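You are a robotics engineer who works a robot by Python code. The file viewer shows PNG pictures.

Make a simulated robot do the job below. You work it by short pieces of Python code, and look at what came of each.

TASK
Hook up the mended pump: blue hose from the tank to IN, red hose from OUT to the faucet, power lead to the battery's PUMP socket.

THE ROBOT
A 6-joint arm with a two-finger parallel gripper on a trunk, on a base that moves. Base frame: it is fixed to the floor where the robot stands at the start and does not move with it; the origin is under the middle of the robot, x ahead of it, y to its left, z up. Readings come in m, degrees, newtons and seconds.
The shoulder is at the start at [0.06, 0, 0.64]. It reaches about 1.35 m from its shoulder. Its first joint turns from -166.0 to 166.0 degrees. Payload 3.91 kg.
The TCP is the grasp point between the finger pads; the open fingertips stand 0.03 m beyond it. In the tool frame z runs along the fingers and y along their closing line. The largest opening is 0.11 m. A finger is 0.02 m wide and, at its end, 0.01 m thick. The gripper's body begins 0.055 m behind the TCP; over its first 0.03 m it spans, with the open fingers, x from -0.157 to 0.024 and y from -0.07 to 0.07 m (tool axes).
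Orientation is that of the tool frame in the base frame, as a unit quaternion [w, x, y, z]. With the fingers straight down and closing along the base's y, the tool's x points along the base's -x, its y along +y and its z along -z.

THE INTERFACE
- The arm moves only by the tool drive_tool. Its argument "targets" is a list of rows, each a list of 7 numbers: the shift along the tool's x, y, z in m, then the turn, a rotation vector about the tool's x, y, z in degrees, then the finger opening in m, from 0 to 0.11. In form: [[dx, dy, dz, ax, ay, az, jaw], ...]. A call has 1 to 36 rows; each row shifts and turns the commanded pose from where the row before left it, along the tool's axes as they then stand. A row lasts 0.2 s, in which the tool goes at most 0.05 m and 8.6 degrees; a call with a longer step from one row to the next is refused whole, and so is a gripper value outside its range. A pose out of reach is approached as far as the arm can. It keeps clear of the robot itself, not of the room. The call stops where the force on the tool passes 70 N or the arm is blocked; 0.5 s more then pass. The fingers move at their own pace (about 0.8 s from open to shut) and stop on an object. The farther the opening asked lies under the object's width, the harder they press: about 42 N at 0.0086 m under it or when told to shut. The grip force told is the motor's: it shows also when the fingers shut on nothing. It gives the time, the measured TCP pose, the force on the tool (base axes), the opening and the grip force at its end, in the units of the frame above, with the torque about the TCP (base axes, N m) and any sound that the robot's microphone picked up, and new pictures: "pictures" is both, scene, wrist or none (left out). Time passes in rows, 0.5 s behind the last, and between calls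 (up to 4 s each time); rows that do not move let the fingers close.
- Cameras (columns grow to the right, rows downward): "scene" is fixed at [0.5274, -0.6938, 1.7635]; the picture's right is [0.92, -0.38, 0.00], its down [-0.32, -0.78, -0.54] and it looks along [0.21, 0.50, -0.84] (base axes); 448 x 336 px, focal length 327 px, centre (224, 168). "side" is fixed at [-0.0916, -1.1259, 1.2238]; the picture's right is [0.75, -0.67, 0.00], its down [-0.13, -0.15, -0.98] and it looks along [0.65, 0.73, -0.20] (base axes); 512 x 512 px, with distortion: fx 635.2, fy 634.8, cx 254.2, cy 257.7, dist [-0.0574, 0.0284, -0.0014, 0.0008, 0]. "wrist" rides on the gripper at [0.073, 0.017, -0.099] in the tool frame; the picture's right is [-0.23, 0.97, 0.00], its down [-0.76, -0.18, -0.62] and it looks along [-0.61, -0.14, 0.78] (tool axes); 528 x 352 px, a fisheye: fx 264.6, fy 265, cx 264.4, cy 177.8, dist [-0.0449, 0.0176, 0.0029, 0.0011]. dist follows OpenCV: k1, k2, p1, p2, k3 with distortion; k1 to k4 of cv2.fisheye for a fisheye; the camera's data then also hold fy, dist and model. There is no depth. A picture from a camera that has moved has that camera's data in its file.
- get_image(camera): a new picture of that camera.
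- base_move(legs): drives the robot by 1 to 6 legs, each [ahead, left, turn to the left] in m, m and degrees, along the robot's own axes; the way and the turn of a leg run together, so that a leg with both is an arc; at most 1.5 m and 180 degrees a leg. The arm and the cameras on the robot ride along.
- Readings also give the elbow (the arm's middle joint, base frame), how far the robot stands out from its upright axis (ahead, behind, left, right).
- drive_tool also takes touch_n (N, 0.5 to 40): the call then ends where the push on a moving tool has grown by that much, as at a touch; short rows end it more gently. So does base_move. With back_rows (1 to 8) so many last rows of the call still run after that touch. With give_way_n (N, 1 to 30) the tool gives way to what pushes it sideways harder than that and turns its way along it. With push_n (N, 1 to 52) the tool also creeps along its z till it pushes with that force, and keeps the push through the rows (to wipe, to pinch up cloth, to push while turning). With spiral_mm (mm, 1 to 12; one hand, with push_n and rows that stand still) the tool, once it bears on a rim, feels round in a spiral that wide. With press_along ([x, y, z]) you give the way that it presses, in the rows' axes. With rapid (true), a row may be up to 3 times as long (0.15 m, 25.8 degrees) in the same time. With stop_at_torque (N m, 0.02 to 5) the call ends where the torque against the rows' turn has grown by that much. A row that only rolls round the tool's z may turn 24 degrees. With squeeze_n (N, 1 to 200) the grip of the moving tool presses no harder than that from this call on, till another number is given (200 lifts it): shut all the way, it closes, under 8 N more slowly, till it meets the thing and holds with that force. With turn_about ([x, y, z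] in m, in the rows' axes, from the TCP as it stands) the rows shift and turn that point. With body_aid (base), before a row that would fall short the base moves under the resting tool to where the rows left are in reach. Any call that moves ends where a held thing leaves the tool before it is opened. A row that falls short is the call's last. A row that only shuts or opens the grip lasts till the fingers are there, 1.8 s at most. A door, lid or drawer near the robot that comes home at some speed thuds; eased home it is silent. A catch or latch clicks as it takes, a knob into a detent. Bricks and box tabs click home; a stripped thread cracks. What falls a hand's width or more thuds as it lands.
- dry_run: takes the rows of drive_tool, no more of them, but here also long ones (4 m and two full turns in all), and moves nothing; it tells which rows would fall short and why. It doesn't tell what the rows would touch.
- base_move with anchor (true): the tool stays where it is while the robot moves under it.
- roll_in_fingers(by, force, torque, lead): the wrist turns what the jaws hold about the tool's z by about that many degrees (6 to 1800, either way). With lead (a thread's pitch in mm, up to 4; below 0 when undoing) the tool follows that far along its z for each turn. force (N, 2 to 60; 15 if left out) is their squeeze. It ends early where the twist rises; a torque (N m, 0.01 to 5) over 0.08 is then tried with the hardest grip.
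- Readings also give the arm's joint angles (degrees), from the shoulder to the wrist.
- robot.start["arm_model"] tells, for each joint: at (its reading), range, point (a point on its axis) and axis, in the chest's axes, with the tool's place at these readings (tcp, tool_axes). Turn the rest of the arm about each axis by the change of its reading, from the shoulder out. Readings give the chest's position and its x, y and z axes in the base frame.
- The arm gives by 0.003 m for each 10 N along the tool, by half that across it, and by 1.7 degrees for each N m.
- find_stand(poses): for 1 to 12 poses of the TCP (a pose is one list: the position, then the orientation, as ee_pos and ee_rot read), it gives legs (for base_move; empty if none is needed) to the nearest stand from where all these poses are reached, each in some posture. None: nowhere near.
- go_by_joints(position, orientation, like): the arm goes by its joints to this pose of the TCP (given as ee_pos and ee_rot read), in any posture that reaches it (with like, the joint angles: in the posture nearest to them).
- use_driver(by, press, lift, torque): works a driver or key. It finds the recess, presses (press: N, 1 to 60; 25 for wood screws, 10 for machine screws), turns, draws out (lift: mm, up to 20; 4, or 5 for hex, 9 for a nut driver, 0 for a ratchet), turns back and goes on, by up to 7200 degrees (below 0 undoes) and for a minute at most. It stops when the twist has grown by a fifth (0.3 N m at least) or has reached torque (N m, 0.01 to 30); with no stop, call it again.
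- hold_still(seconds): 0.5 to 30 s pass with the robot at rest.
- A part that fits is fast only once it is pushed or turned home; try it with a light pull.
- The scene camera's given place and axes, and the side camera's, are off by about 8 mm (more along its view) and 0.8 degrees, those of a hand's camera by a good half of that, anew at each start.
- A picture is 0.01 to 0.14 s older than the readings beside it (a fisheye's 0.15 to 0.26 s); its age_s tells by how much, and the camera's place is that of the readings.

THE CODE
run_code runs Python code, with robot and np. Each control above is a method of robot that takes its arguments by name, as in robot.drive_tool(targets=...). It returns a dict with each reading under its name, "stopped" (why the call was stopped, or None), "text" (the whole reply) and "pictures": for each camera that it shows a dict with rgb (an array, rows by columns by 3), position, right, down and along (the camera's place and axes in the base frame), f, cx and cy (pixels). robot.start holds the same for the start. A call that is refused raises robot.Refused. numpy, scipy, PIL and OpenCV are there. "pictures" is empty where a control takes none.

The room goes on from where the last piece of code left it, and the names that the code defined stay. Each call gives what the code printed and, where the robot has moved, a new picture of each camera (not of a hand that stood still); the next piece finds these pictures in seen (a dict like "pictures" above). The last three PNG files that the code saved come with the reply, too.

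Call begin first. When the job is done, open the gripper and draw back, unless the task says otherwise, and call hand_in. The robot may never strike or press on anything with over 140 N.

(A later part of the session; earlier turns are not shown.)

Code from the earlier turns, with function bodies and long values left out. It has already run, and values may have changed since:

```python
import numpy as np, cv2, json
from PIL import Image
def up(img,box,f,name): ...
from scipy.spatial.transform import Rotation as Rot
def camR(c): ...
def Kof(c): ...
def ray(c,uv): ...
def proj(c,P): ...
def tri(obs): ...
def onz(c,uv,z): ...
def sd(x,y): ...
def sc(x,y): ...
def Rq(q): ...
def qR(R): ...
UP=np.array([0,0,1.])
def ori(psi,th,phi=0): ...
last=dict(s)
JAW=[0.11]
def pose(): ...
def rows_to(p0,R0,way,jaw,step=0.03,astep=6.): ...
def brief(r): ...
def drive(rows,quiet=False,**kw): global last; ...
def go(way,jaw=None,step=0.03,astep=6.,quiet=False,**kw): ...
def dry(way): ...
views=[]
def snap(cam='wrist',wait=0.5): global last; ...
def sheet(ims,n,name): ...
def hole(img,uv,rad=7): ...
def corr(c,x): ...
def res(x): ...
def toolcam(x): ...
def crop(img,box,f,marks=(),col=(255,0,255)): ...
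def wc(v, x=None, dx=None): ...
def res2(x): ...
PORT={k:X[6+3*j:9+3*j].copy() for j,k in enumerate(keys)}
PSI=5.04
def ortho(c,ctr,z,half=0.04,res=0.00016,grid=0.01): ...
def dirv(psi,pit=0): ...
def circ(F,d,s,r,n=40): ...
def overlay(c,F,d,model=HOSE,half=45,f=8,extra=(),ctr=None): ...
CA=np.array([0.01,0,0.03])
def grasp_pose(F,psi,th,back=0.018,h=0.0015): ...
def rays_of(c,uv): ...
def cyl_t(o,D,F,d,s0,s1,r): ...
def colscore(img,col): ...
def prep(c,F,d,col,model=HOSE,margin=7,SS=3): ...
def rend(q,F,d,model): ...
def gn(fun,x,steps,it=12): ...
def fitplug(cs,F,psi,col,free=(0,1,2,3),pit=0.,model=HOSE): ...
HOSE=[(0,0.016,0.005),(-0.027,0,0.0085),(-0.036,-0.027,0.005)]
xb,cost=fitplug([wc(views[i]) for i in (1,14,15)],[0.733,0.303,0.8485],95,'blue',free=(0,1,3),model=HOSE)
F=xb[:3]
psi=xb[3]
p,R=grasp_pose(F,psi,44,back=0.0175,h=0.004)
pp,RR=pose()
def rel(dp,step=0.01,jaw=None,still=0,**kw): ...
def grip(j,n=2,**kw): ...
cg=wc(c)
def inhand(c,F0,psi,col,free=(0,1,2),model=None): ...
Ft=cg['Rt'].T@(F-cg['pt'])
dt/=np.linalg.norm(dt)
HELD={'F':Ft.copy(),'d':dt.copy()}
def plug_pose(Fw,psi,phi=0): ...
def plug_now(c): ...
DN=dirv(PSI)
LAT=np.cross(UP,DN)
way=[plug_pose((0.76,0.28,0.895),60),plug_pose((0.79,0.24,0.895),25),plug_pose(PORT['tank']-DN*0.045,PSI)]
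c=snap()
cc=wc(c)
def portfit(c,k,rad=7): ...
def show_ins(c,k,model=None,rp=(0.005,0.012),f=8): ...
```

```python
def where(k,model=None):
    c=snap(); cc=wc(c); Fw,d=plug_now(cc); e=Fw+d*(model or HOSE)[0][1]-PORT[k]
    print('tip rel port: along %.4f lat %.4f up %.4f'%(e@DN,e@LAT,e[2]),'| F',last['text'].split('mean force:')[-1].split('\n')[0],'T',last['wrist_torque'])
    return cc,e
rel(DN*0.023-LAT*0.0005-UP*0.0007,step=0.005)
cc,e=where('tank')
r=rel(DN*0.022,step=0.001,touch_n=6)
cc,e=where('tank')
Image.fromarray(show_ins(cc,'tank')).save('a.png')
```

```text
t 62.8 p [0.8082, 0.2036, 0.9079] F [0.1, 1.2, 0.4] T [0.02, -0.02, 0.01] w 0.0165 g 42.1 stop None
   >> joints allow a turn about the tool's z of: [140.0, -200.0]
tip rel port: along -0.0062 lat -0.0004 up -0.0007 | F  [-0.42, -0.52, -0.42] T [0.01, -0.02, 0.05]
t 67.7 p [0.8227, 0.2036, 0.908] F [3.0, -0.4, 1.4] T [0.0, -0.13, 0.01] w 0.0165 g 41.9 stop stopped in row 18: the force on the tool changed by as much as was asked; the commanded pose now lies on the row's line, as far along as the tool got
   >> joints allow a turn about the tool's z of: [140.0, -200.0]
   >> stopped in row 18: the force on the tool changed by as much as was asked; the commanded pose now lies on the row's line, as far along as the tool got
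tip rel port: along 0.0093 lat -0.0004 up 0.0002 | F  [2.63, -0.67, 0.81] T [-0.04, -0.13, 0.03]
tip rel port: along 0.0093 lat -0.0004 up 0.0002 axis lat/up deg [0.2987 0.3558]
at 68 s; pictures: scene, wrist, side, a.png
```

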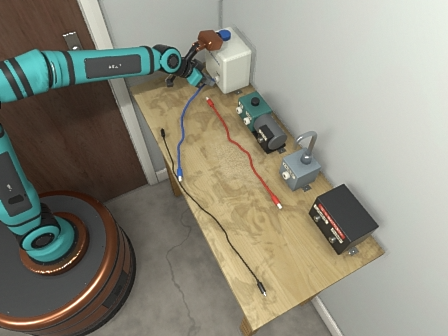

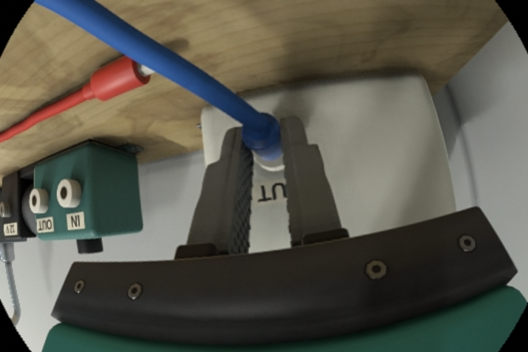

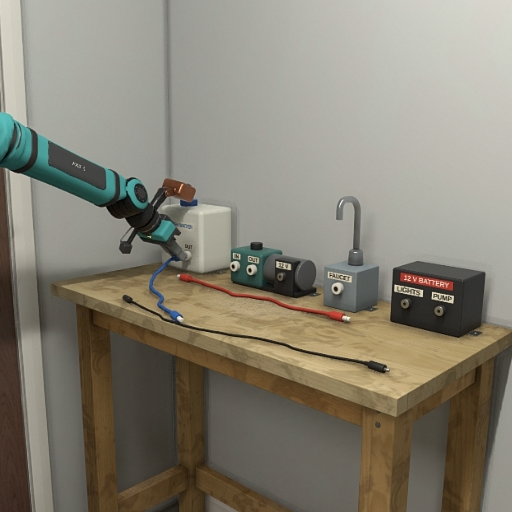

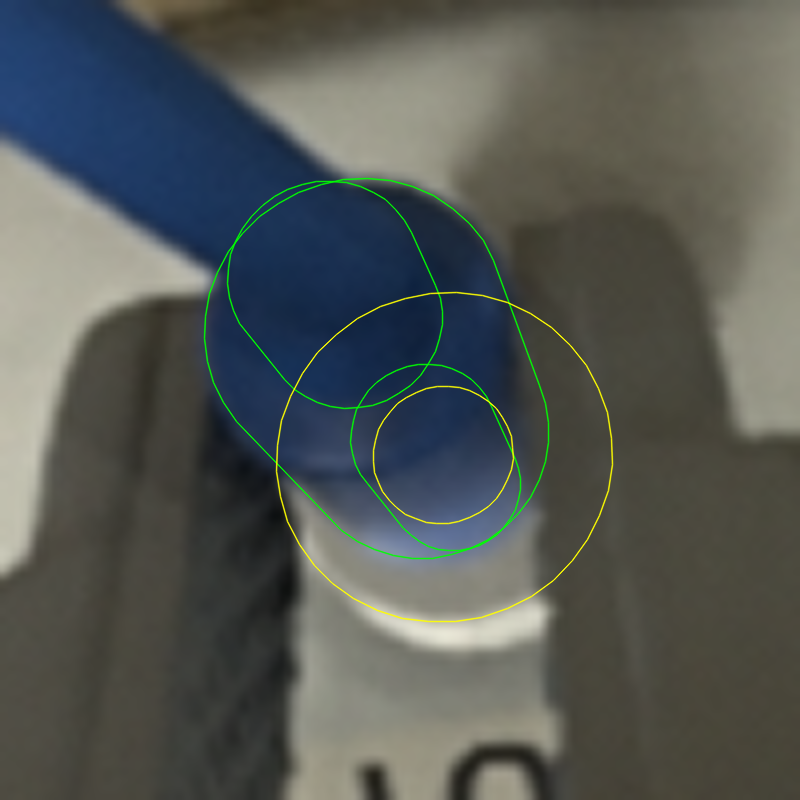

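```python
sc0=robot.get_image(camera='scene')['pictures']['scene']
r=rel(DN*0.013,step=0.001,touch_n=28)
cc,e=where('tank')
sc1=robot.get_image(camera='scene')['pictures']['scene']
sheet([crop(k['rgb'],(140,70,250,220),5) for k in (seen['scene'],sc0,sc1)],3,'b.png')
Image.fromarray(show_ins(cc,'tank')).save('a.png')
```

```text
t 72.1 p [0.8298, 0.2066, 0.9085] F [-19.2, -2.7, 2.3] T [-0.06, 0.28, -0.09] w 0.0165 g 42.3 stop None
   >> joints allow a turn about the tool's z of: [140.0, -200.0]
   >> heard: snap
tip rel port: along 0.0158 lat 0.0003 up -0.0003 | F  [-19.81, -2.5, 2.63] T [-0.01, 0.33, -0.07]
tip rel port: along 0.0158 lat 0.0003 up -0.0003 axis lat/up deg [ 0.1094 -0.6371]
at 73 s; pictures: scene, wrist, side, b.png, a.png
```

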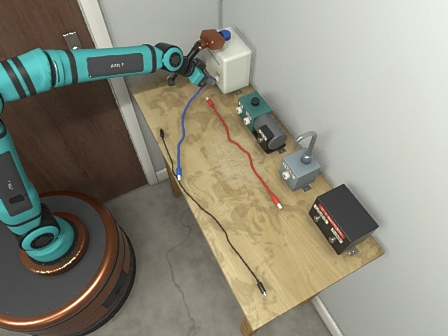

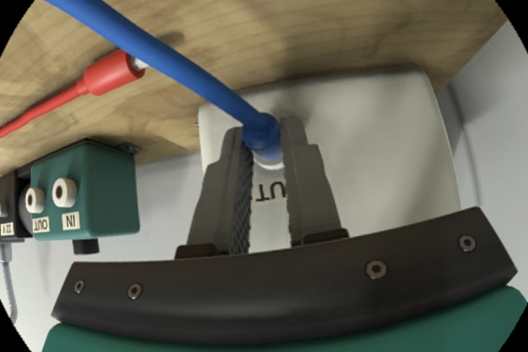

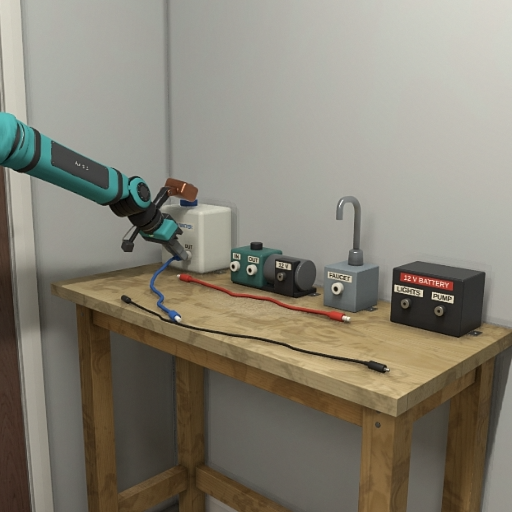

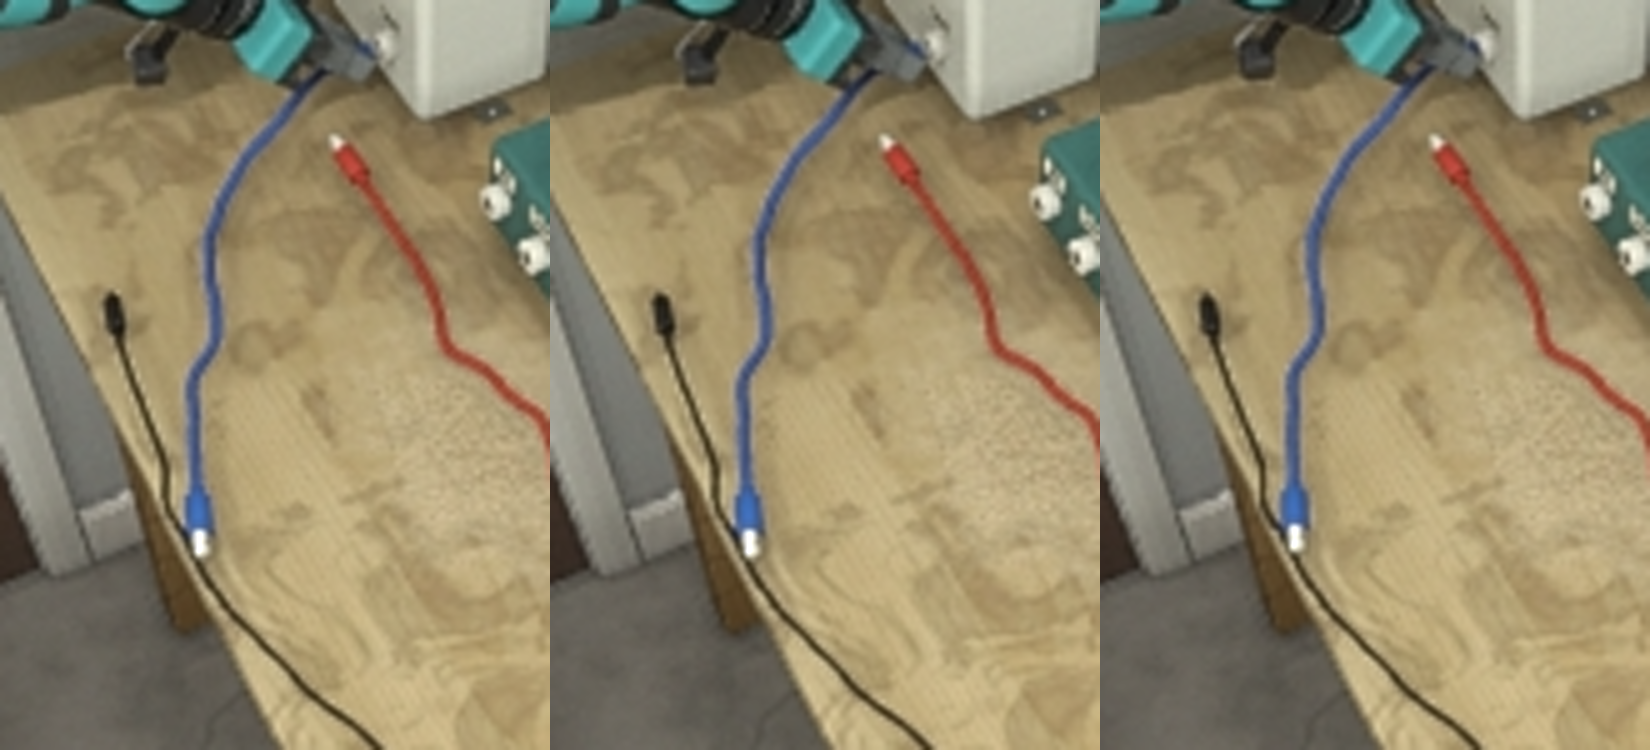

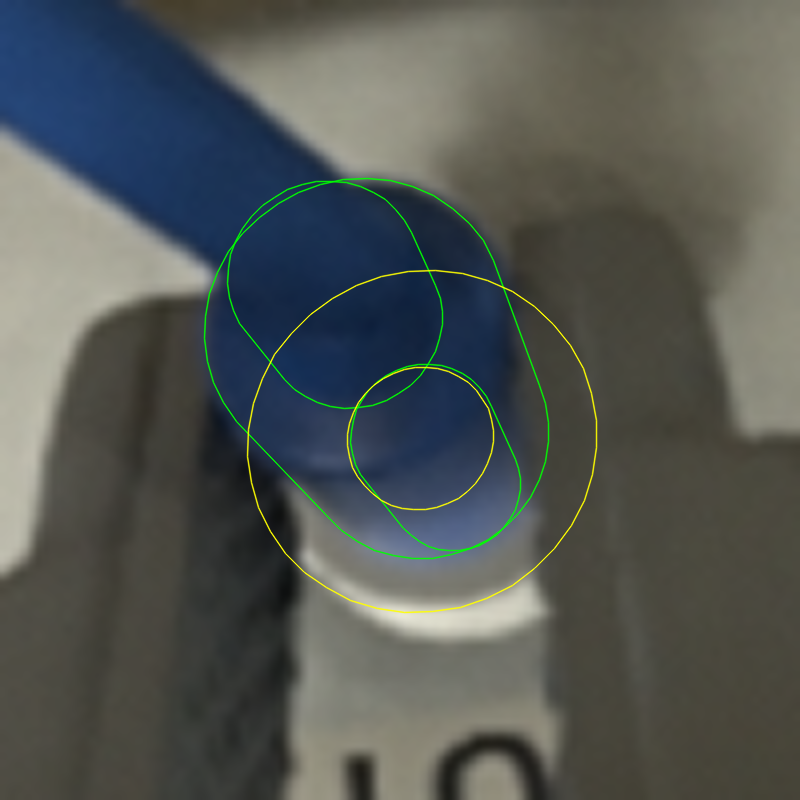

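```python
rel(-DN*0.0082,step=0.003,still=2)
cc,e=where('tank')
rel(DN*0.002,step=0.003)
grip(0.036,3)
p,R=pose()
go([(p-DN*0.012+UP*0.03,R),(p-DN*0.06+UP*0.09,R),((0.66,0.05,1.0),ori(-20,15)),((0.60,-0.07,0.95),ori(-60,0))],step=0.035,astep=7,jaw=0.036)
grip(0.08,2)
c=snap(); cc=wc(c); print(last['joint angles'])
Image.fromarray(ortho(cc,(0.62,-0.03),0.845,half=0.14,res=0.00028,grid=0.02)).save('a.png')
```

```text
t 73.9 p [0.828, 0.2073, 0.9079] F [5.1, 1.3, 2.1] T [-0.02, -0.15, 0.01] w 0.0165 g 42.0 stop None
   >> mean force: [4.2, 1.12, 3.04]
   >> joints allow a turn about the tool's z of: [140.0, -200.0]
tip rel port: along 0.0151 lat 0.0005 up 0.0000 | F  [6.02, 0.78, 2.68] T [0.04, -0.2, 0.01]
t 74.8 p [0.828, 0.2073, 0.908] F [2.5, -1.0, 1.1] T [0.01, -0.14, -0.08] w 0.0165 g 41.9 stop None
   >> joints allow a turn about the tool's z of: [140.0, -200.0]
t 75.8 p [0.8285, 0.2055, 0.9072] F [-0.1, 0.1, 0.6] T [0.01, -0.02, -0.01] w 0.0363 g 0.1 stop None
   >> mean force: [0.64, -0.01, 0.2]
   >> joints allow a turn about the tool's z of: [140.0, -200.0]
t 79.8 p [0.6015, -0.0708, 0.9505] F [-0.2, 0.3, -0.4] T [-0.05, 0.03, 0.01] w 0.0363 g 0.1 stop None
   >> joints allow a turn about the tool's z of: [120.0, -220.0]
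t 81.0 p [0.6014, -0.0704, 0.9501] F [0.1, -0.4, -0.2] T [-0.04, 0.02, -0.01] w 0.0801 g 0.0 stop None
   >> mean force: [0.05, 0.06, 0.08]
   >> joints allow a turn about the tool's z of: [120.0, -220.0]
[7.5, -4.5, 0.0, 107.4, 0.0, 77.2, 52.5]
at 82 s; pictures: scene, wrist, side, a.png
```

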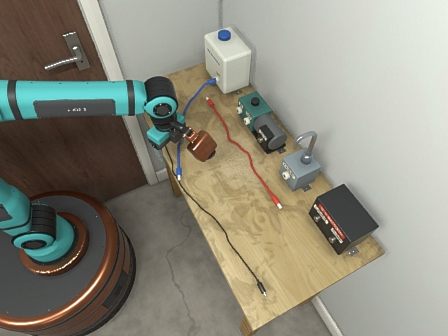

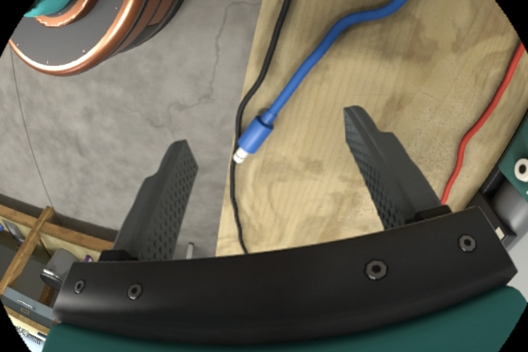

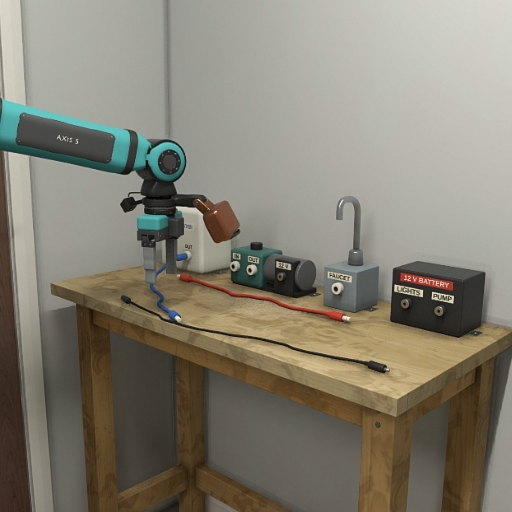

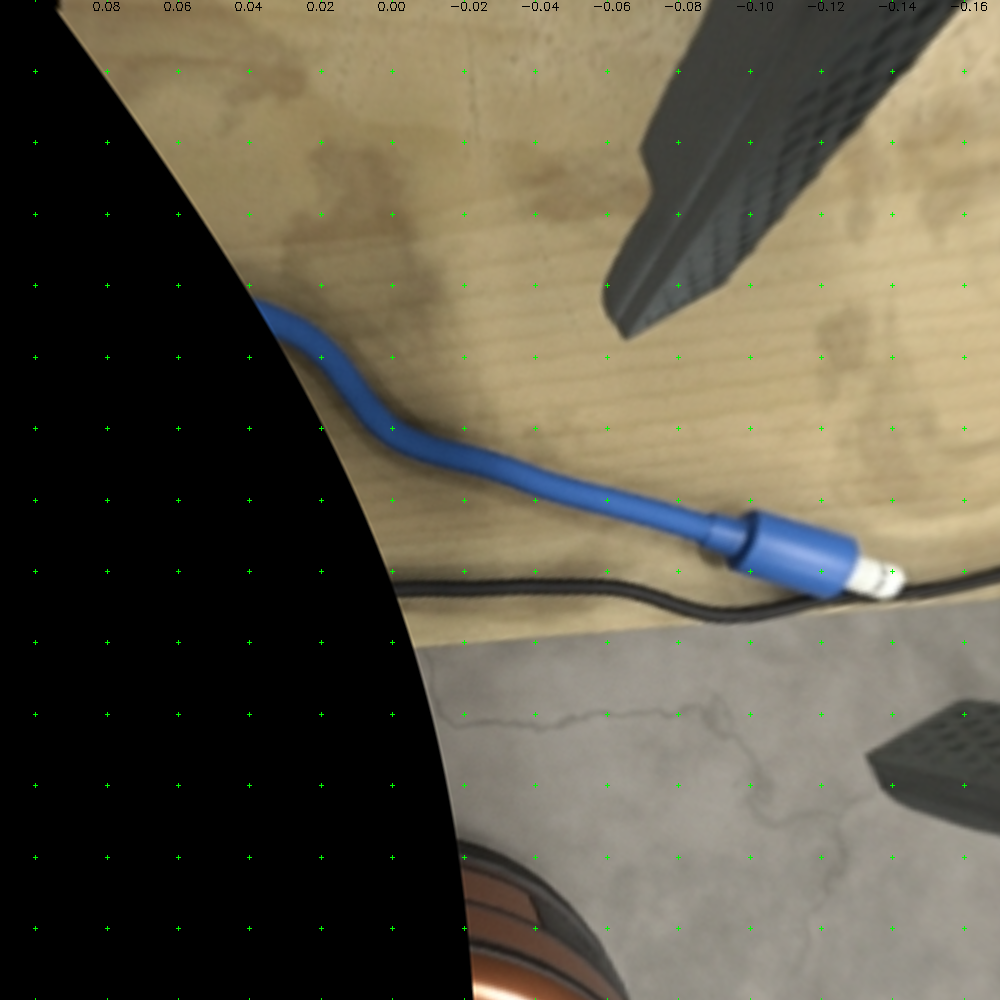

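```python
xb,cost=fitplug([cc],[0.602,-0.124,0.8485],-106,'blue',free=(0,1,3),model=HOSE); print(xb,cost)
c1=cc
F=xb[:3]; psi=xb[3]
p,R=grasp_pose(F,psi,25,back=0.019,h=0.035)
go([(p,R)],jaw=0.064,step=0.02)
c=snap(); cc=wc(c); print(last['joint angles'])
xb,cost=fitplug([c1,cc],F,psi,'blue',free=(0,1,2,3,4),model=HOSE); print(xb,cost)
sheet([overlay(k,xb[:3],dirv(*xb[3:5]),HOSE,half=50,f=7) for k in (c1,cc)],2,'a.png')
```

```text
[   0.5999   -0.1227    0.8485 -107.3654    0.        0.0085   -0.027 ] 45.568960321297936
t 84.1 p [0.6072, -0.1015, 0.9074] F [0.0, 0.1, 0.0] T [0.03, 0.04, 0.0] w 0.0644 g 0.0 stop None
   >> joints allow a turn about the tool's z of: [60.0, -280.0]
[2.0, -0.8, 0.0, 110.2, -24.4, 78.5, 112.0]
[   0.5999   -0.1214    0.8513 -107.4998    1.7496    0.0085   -0.027 ] 98.90236229608885
at 85 s; pictures: scene, wrist, side, a.png
```

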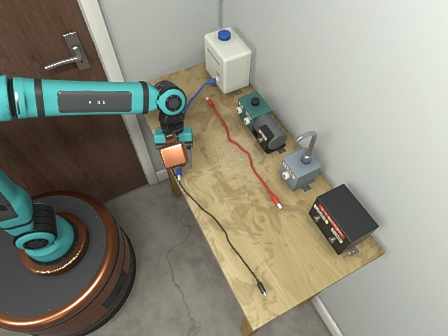

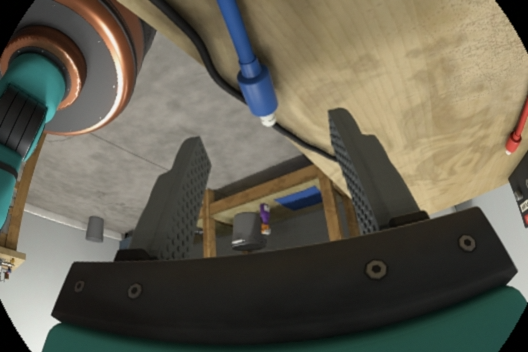

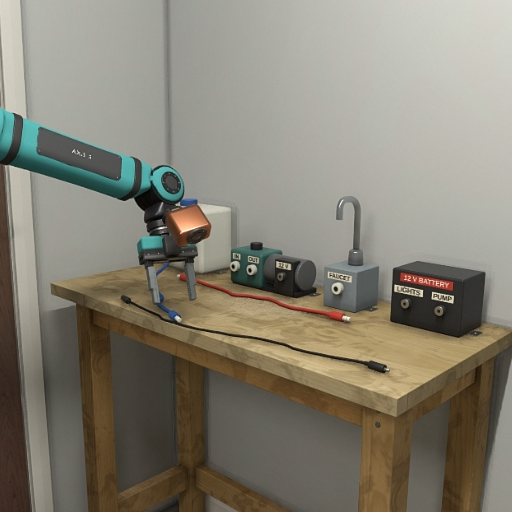

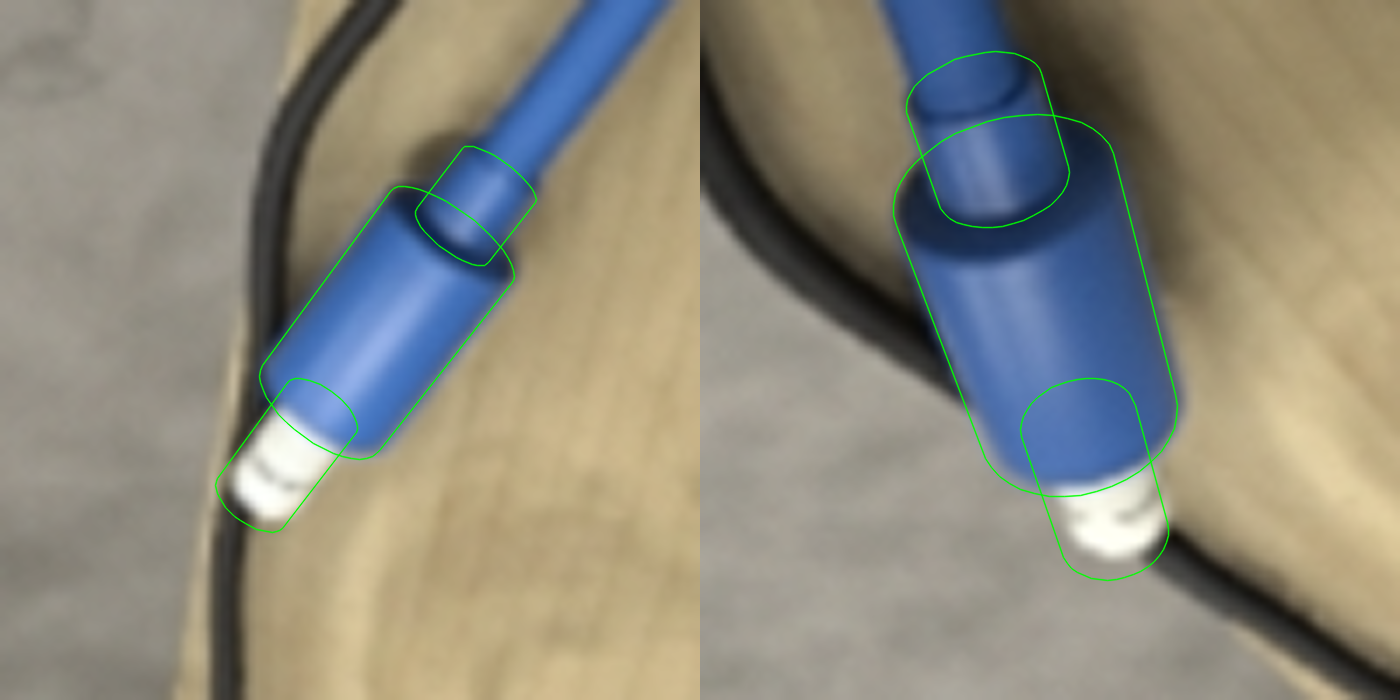

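```python
def settle(p,R,tol=0.0005):
    # one correction of the remaining offset, from the mean of both pose readings
    c=wc(snap()); e=np.array(p)-c['pt']; rv=np.degrees(Rot.from_matrix(c['Rt'].T@R).as_rotvec())
    if np.linalg.norm(e)>tol: drive([list(map(float,c['Rt'].T@e))+list(map(float,rv))+[JAW[0]]],quiet=True)
    return c,e
F=np.array([0.5999,-0.1222,0.849]); psi=-107.4; nrm=np.cross(UP,dirv(psi))
p,R=grasp_pose(F+nrm*0.002,psi,25,back=0.0195,h=0.0062)
go([(p+UP*0.004,R)],step=0.012,quiet=True)
c,e=settle(p,R); print(e)
grip(0.03,3,quiet=True); 
c=wc(snap(wait=0)); print('corner',c['pt']+c['Rt']@CA); im1=c['rgb']
grip(0.022,1,quiet=True); grip(0.0,3)
c=wc(snap(wait=0)); im2=c['rgb']
sheet([crop(k,(180,60,340,200),5) for k in (im1,im2)],2,'a.png')
if 0.015<last['width']<0.018:
    p2,R2=grasp_pose(F+nrm*0.07+UP*0.0,psi+12,25,back=0.0195,h=0.009)
    go([(p+nrm*0.015+UP*0.002,R),(p2,R2)],step=0.01)
```

```text
[ 0.0012  0.0003 -0.005 ]
corner [ 0.6082 -0.1039  0.8451]
t 89.5 p [0.6093, -0.102, 0.8764] F [-0.1, -0.8, -0.3] T [0.02, 0.04, -0.01] w 0.0162 g 42.1 stop None
   >> mean force: [-0.24, 0.16, 0.12]
   >> joints allow a turn about the tool's z of: [50.0, -280.0]
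t 91.9 p [0.6693, -0.1184, 0.8805] F [0.0, -0.6, -0.6] T [-0.02, -0.01, -0.01] w 0.0162 g 42.0 stop None
   >> joints allow a turn about the tool's z of: [70.0, -270.0]
at 92 s; pictures: scene, wrist, side, a.png
```

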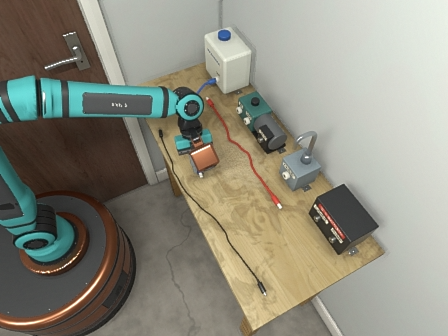

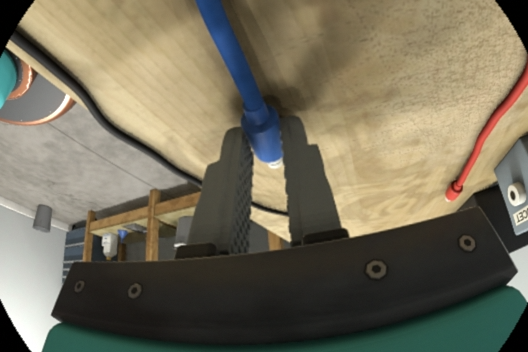

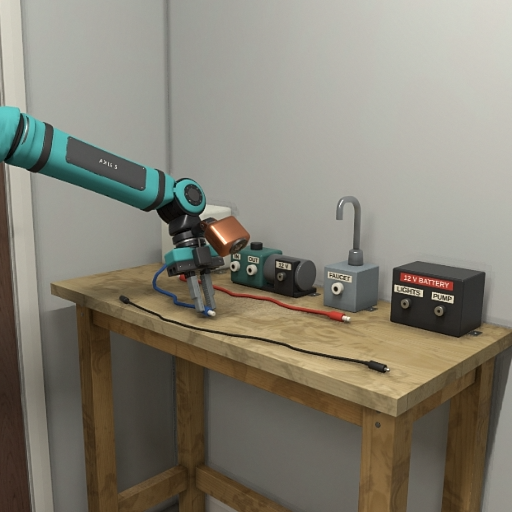

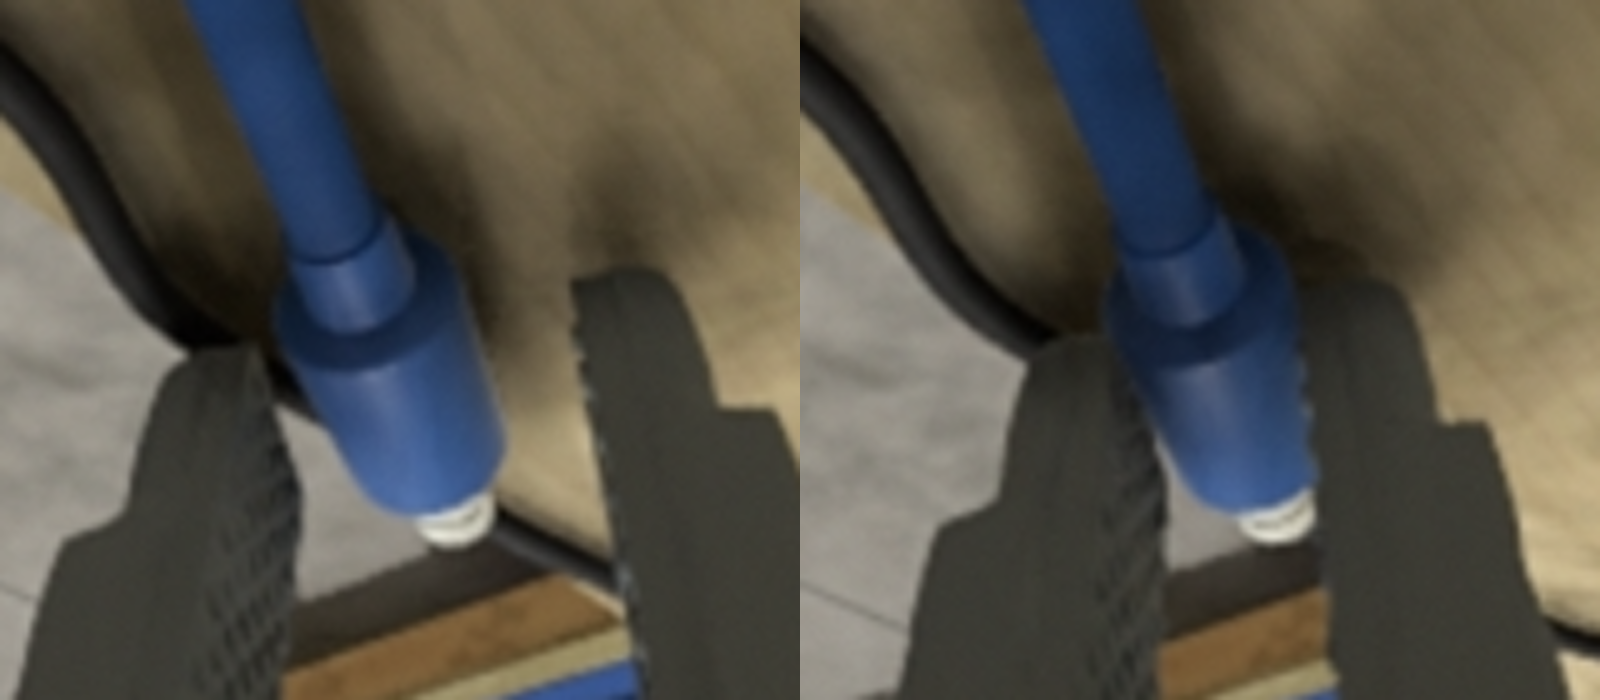

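```python
r=rel(-UP*0.006,step=0.0008,touch_n=2.5)
grip(0.024,2,quiet=True)
c=wc(snap()); A=c['pt']+c['Rt']@CA; print('corner',A)
rel(UP*(0.8418-A[2]),step=0.002,quiet=True)
c=wc(snap()); A=c['pt']+c['Rt']@CA; print('corner',A); c_open=c
grip(0.0,3)
cg=wc(snap()); brief(last); A=cg['pt']+cg['Rt']@CA; print('corner',A)
psi=np.degrees(np.arctan2(-cg['Rt'][1,0],-cg['Rt'][0,0]))
F0=A+dirv(psi)*0.0195; F0[2]=0.8485
xo,cost=fitplug([c_open],F0,psi,'blue',free=(0,1,3),model=HOSE); print(xo,cost,(xo[:3]-A)@dirv(psi))
xg,cost=fitplug([cg],F0,psi,'blue',free=(0,1),model=HOSE); print(xg,cost,(xg[:3]-A)@dirv(psi))
sheet([overlay(c_open,xo[:3],dirv(xo[3]),HOSE,half=50,f=7),overlay(cg,xg[:3],dirv(psi),HOSE,half=50,f=7)],2,'a.png')
```

```text
t 94.3 p [0.6693, -0.1191, 0.876] F [0.1, -0.8, 1.6] T [-0.04, -0.03, 0.02] w 0.0162 g 41.8 stop stopped in row 8: the force on the tool changed by as much as was asked; the commanded pose now lies on the row's line, as far along as the tool got
   >> joints allow a turn about the tool's z of: [70.0, -270.0]
   >> stopped in row 8: the force on the tool changed by as much as was asked; the commanded pose now lies on the row's line, as far along as the tool got
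corner [ 0.6684 -0.1227  0.8442]
corner [ 0.6687 -0.122   0.8423]
t 97.9 p [0.6683, -0.1184, 0.8733] F [0.1, -0.5, 0.0] T [0.01, -0.01, 0.0] w 0.0161 g 41.9 stop None
   >> mean force: [-0.3, 0.04, 0.46]
   >> joints allow a turn about the tool's z of: [70.0, -270.0]
t 98.4 p [0.6683, -0.1184, 0.8733] F [-0.3, 0.3, -0.4] T [0.01, 0.01, 0.0] w 0.0161 g 42.5 stop None
   >> mean force: [-0.47, -0.24, -0.04]
corner [ 0.6686 -0.1218  0.8421]
[  0.6644  -0.1457   0.8485 -92.7293   0.       0.0085  -0.027 ] 27.671566584212428 0.024112916602675893
[  0.6663  -0.1456   0.8485 -95.061    0.       0.0085  -0.027 ] 77.33640179317472 0.023820258112907708
at 98 s; pictures: scene, wrist, side, a.png
```

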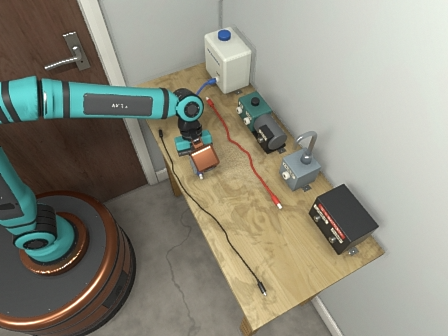

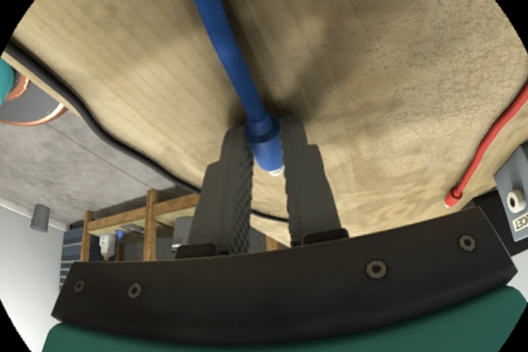

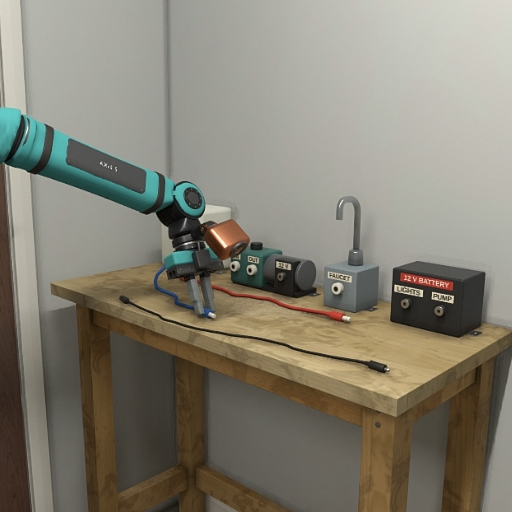

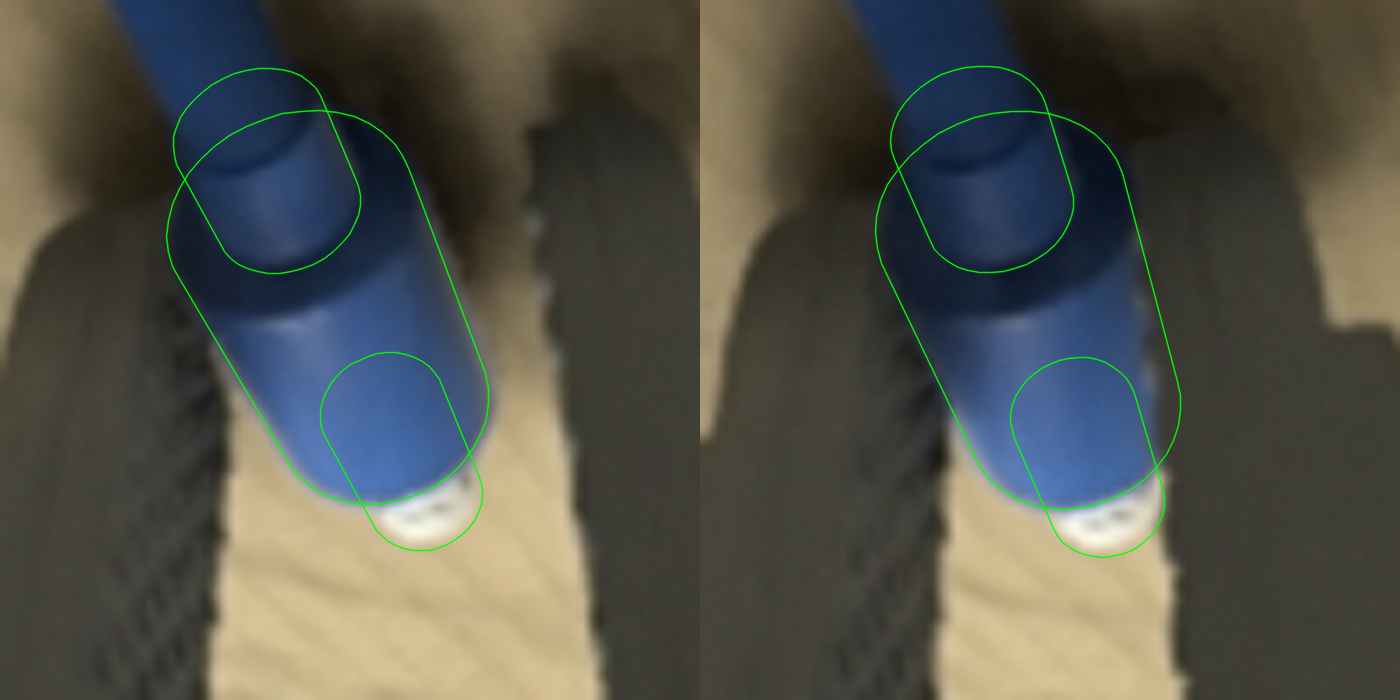

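```python
def sethold(c,Fw,d):
    Ft=c['Rt'].T@(np.array(Fw)-c['pt']); dt=c['Rt'].T@d; print('in hand',Ft,dt); Ft[1]=0; dt[1]=0
    HELD['F']=Ft; HELD['d']=dt/np.linalg.norm(dt)
sethold(cg,xg[:3],dirv(psi))
def at(k,depth,lat,z): 
    P=PORT[k]-DN*depth+LAT*lat; P[2]=z; return P
way=[plug_pose((0.675,-0.145,0.875),-90),plug_pose(at('tank',0.17,-0.32,0.888),-65),plug_pose(at('tank',0.10,-0.28,0.89),-35),plug_pose(at('tank',0.06,-0.22,0.89),-10),plug_pose(PORT['in']-DN*0.032,PSI)]
dry(way); go(way,step=0.015,astep=5)
cc,e=where('in')
Image.fromarray(show_ins(cc,'in',rp=(0.005,0.013))).save('a.png')
```

```text
in hand [-0.0143 -0.0001  0.0343] [-0.9058  0.0005  0.4238]
every row is in reach
t 103.3 p [0.8177, 0.0254, 0.9146] F [-0.1, -1.1, 0.1] T [-0.03, -0.04, 0.01] w 0.0161 g 42.4 stop None
   >> joints allow a turn about the tool's z of: [170.0, -160.0]
tip rel port: along -0.0151 lat -0.0012 up 0.0023 | F  [-0.23, -1.14, -0.79] T [-0.02, -0.03, -0.03]
tip rel port: along -0.0151 lat -0.0012 up 0.0023 axis lat/up deg [-0.2833  0.0684]
at 104 s; pictures: scene, wrist, side, a.png
```

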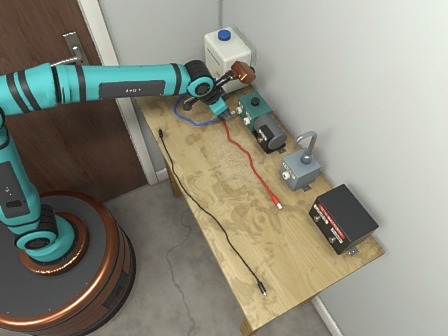

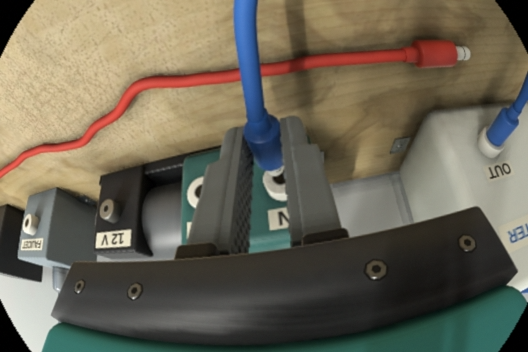

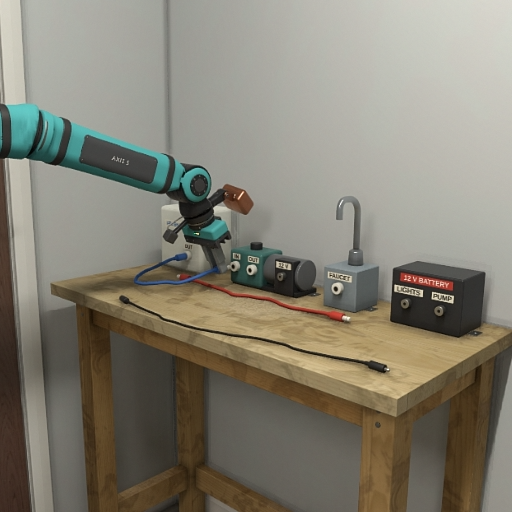

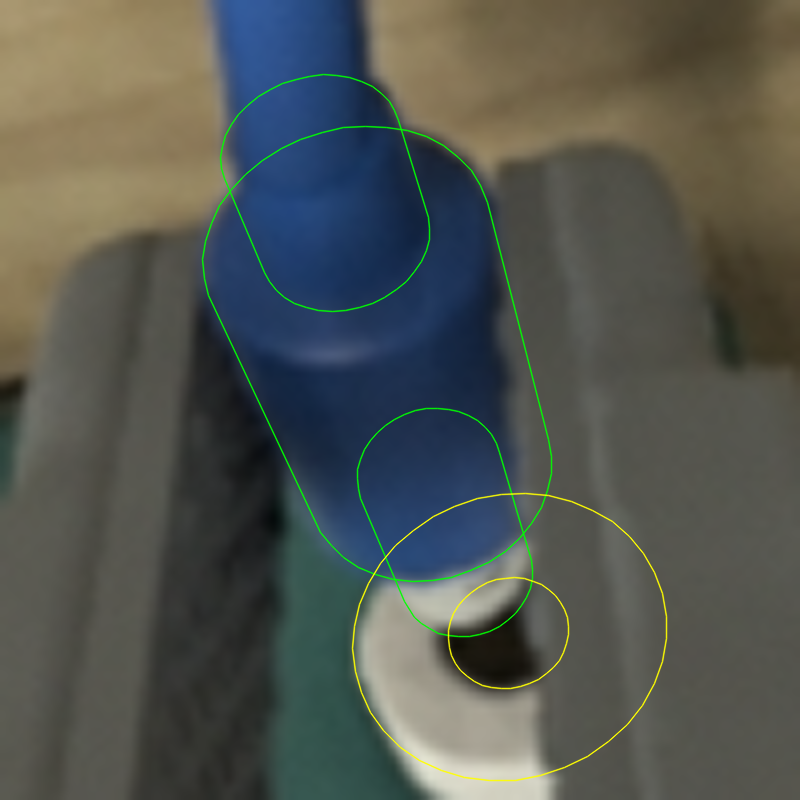

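```python
rel(DN*0.011+LAT*0.0014-UP*0.0022,step=0.005,quiet=True)
cc,e=where('in'); im1=show_ins(cc,'in',rp=(0.005,0.013),f=7)
rel(-LAT*e[1]*0 -UP*e[2]*0.5,quiet=True)
r=rel(DN*0.014,step=0.001,touch_n=6)
cc,e=where('in')
sheet([im1,show_ins(cc,'in',rp=(0.005,0.013),f=7)],2,'a.png')
```

```text
tip rel port: along -0.0037 lat 0.0004 up -0.0003 | F  [0.05, -0.6, -0.42] T [-0.04, -0.01, -0.02]
tip rel port: along -0.0037 lat 0.0004 up -0.0003 axis lat/up deg [-0.2204  0.1318]
t 107.8 p [0.8347, 0.0282, 0.9122] F [-0.6, -1.7, 1.6] T [-0.02, -0.1, -0.04] w 0.0161 g 41.7 stop stopped in row 8: the force on the tool changed by as much as was asked; the commanded pose now lies on the row's line, as far along as the tool got
   >> joints allow a turn about the tool's z of: [170.0, -160.0]
   >> stopped in row 8: the force on the tool changed by as much as was asked; the commanded pose now lies on the row's line, as far along as the tool got
tip rel port: along 0.0012 lat 0.0013 up -0.0001 | F  [0.51, -1.83, 1.0] T [-0.04, -0.09, -0.04]
tip rel port: along 0.0012 lat 0.0013 up -0.0001 axis lat/up deg [-0.2917  0.2398]
at 108 s; pictures: scene, wrist, side, a.png
```

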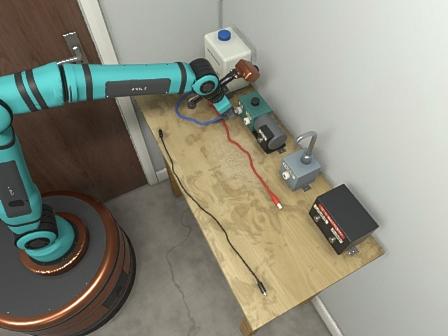

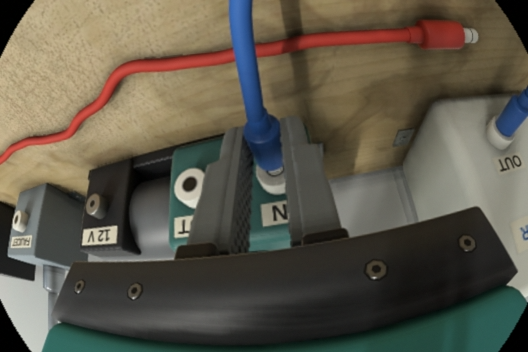

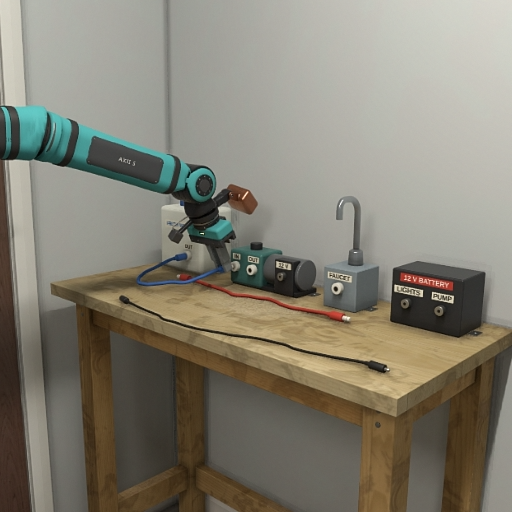

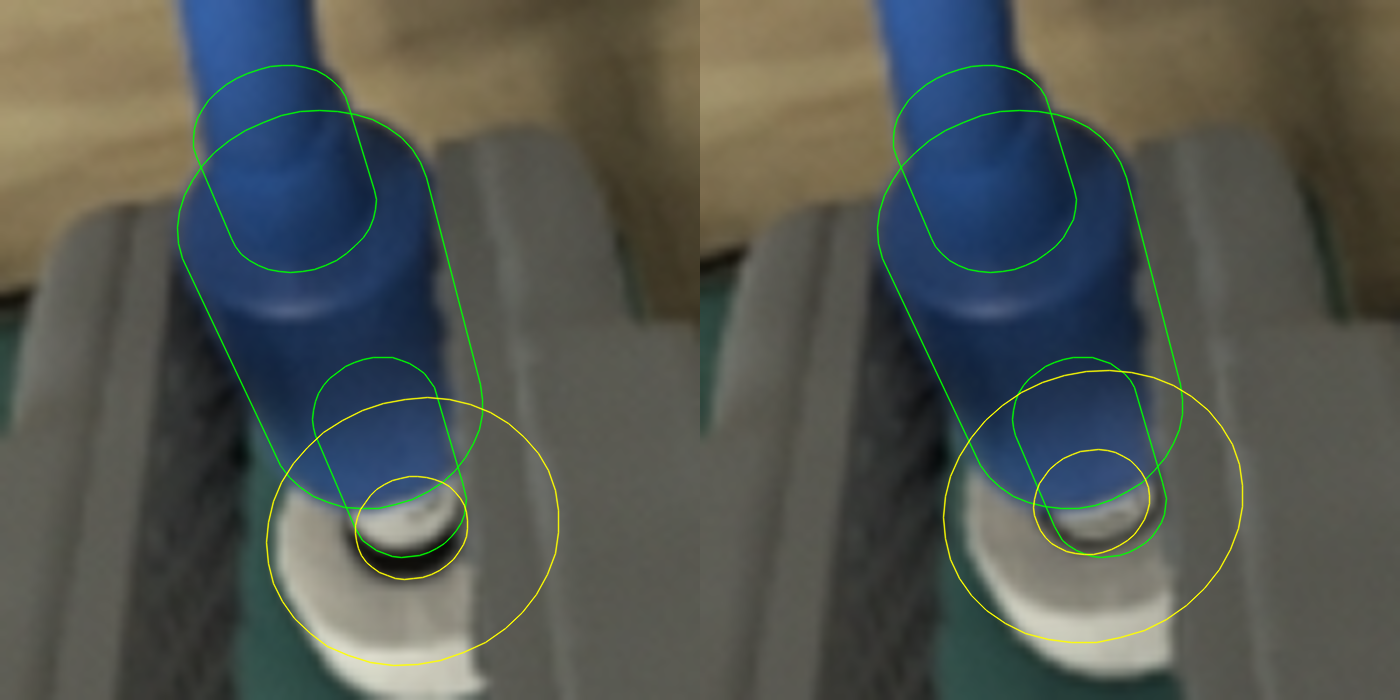

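```python
rel(-LAT*0.0005+UP*0.0005,quiet=True)
r=rel(DN*0.010,step=0.001,touch_n=9)
cc,e=where('in')
Image.fromarray(show_ins(cc,'in',rp=(0.005,0.013),f=7)).save('a.png')
```

```text
t 111.5 p [0.8428, 0.0293, 0.9128] F [-1.5, -1.4, 1.0] T [-0.05, -0.03, -0.06] w 0.0161 g 42.0 stop stopped in row 10: the force on the tool changed by as much as was asked; the commanded pose now lies on the row's line, as far along as the tool got
   >> joints allow a turn about the tool's z of: [170.0, -160.0]
   >> stopped in row 10: the force on the tool changed by as much as was asked; the commanded pose now lies on the row's line, as far along as the tool got
tip rel port: along 0.0095 lat 0.0002 up 0.0009 | F  [-0.86, -1.73, 0.36] T [-0.03, -0.05, -0.04]
tip rel port: along 0.0095 lat 0.0002 up 0.0009 axis lat/up deg [-0.2848 -0.0108]
at 112 s; pictures: scene, wrist, side, a.png
```

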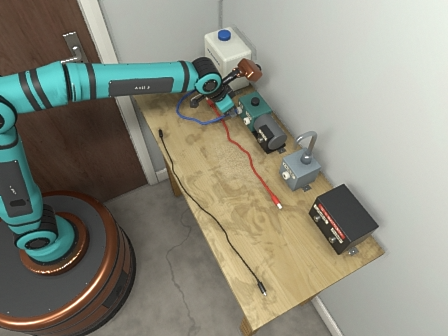

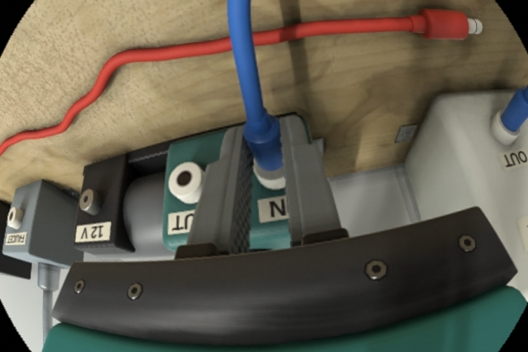

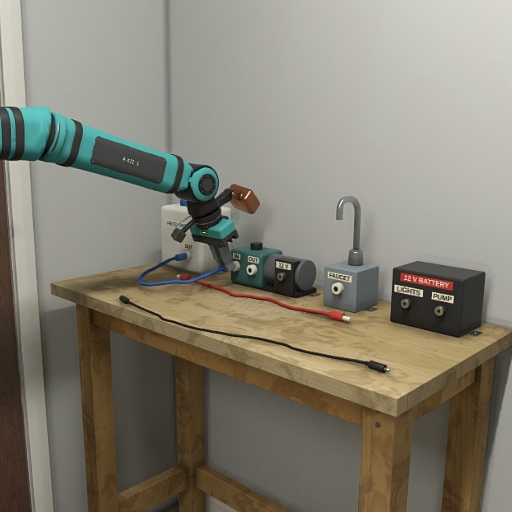

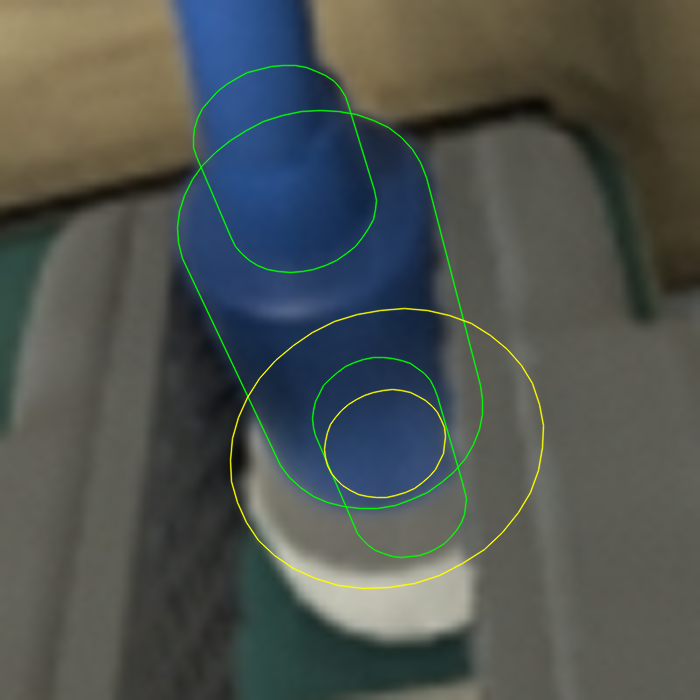

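```python
r=rel(DN*0.013,step=0.001,touch_n=28)
cc,e=where('in'); im1=show_ins(cc,'in',rp=(0.005,0.013),f=7)
if 'heard' in r['text']:
    rel(-DN*0.0085,step=0.003,still=2)
    cc,e=where('in')
sheet([im1,show_ins(cc,'in',rp=(0.005,0.013),f=7)],2,'a.png')
```

```text
t 114.8 p [0.8491, 0.029, 0.9126] F [-27.0, -2.5, -1.4] T [-0.1, 0.51, 0.06] w 0.0161 g 42.1 stop None
   >> joints allow a turn about the tool's z of: [170.0, -160.0]
   >> heard: snap
tip rel port: along 0.0152 lat 0.0000 up 0.0006 | F  [-28.01, -2.48, -0.97] T [-0.06, 0.54, 0.11]
tip rel port: along 0.0152 lat 0.0000 up 0.0006 axis lat/up deg [ 0.0866 -0.838 ]
t 116.8 p [0.8483, 0.0283, 0.9126] F [0.4, 0.1, -1.4] T [0.0, 0.0, 0.05] w 0.0161 g 41.8 stop None
   >> mean force: [-1.32, -0.94, 0.18]
   >> joints allow a turn about the tool's z of: [170.0, -160.0]
tip rel port: along 0.0147 lat -0.0006 up 0.0009 | F  [2.78, 0.8, -1.09] T [0.01, 0.04, 0.09]
tip rel port: along 0.0147 lat -0.0006 up 0.0009 axis lat/up deg [-0.0582  0.2596]
at 117 s; pictures: scene, wrist, side, a.png
```

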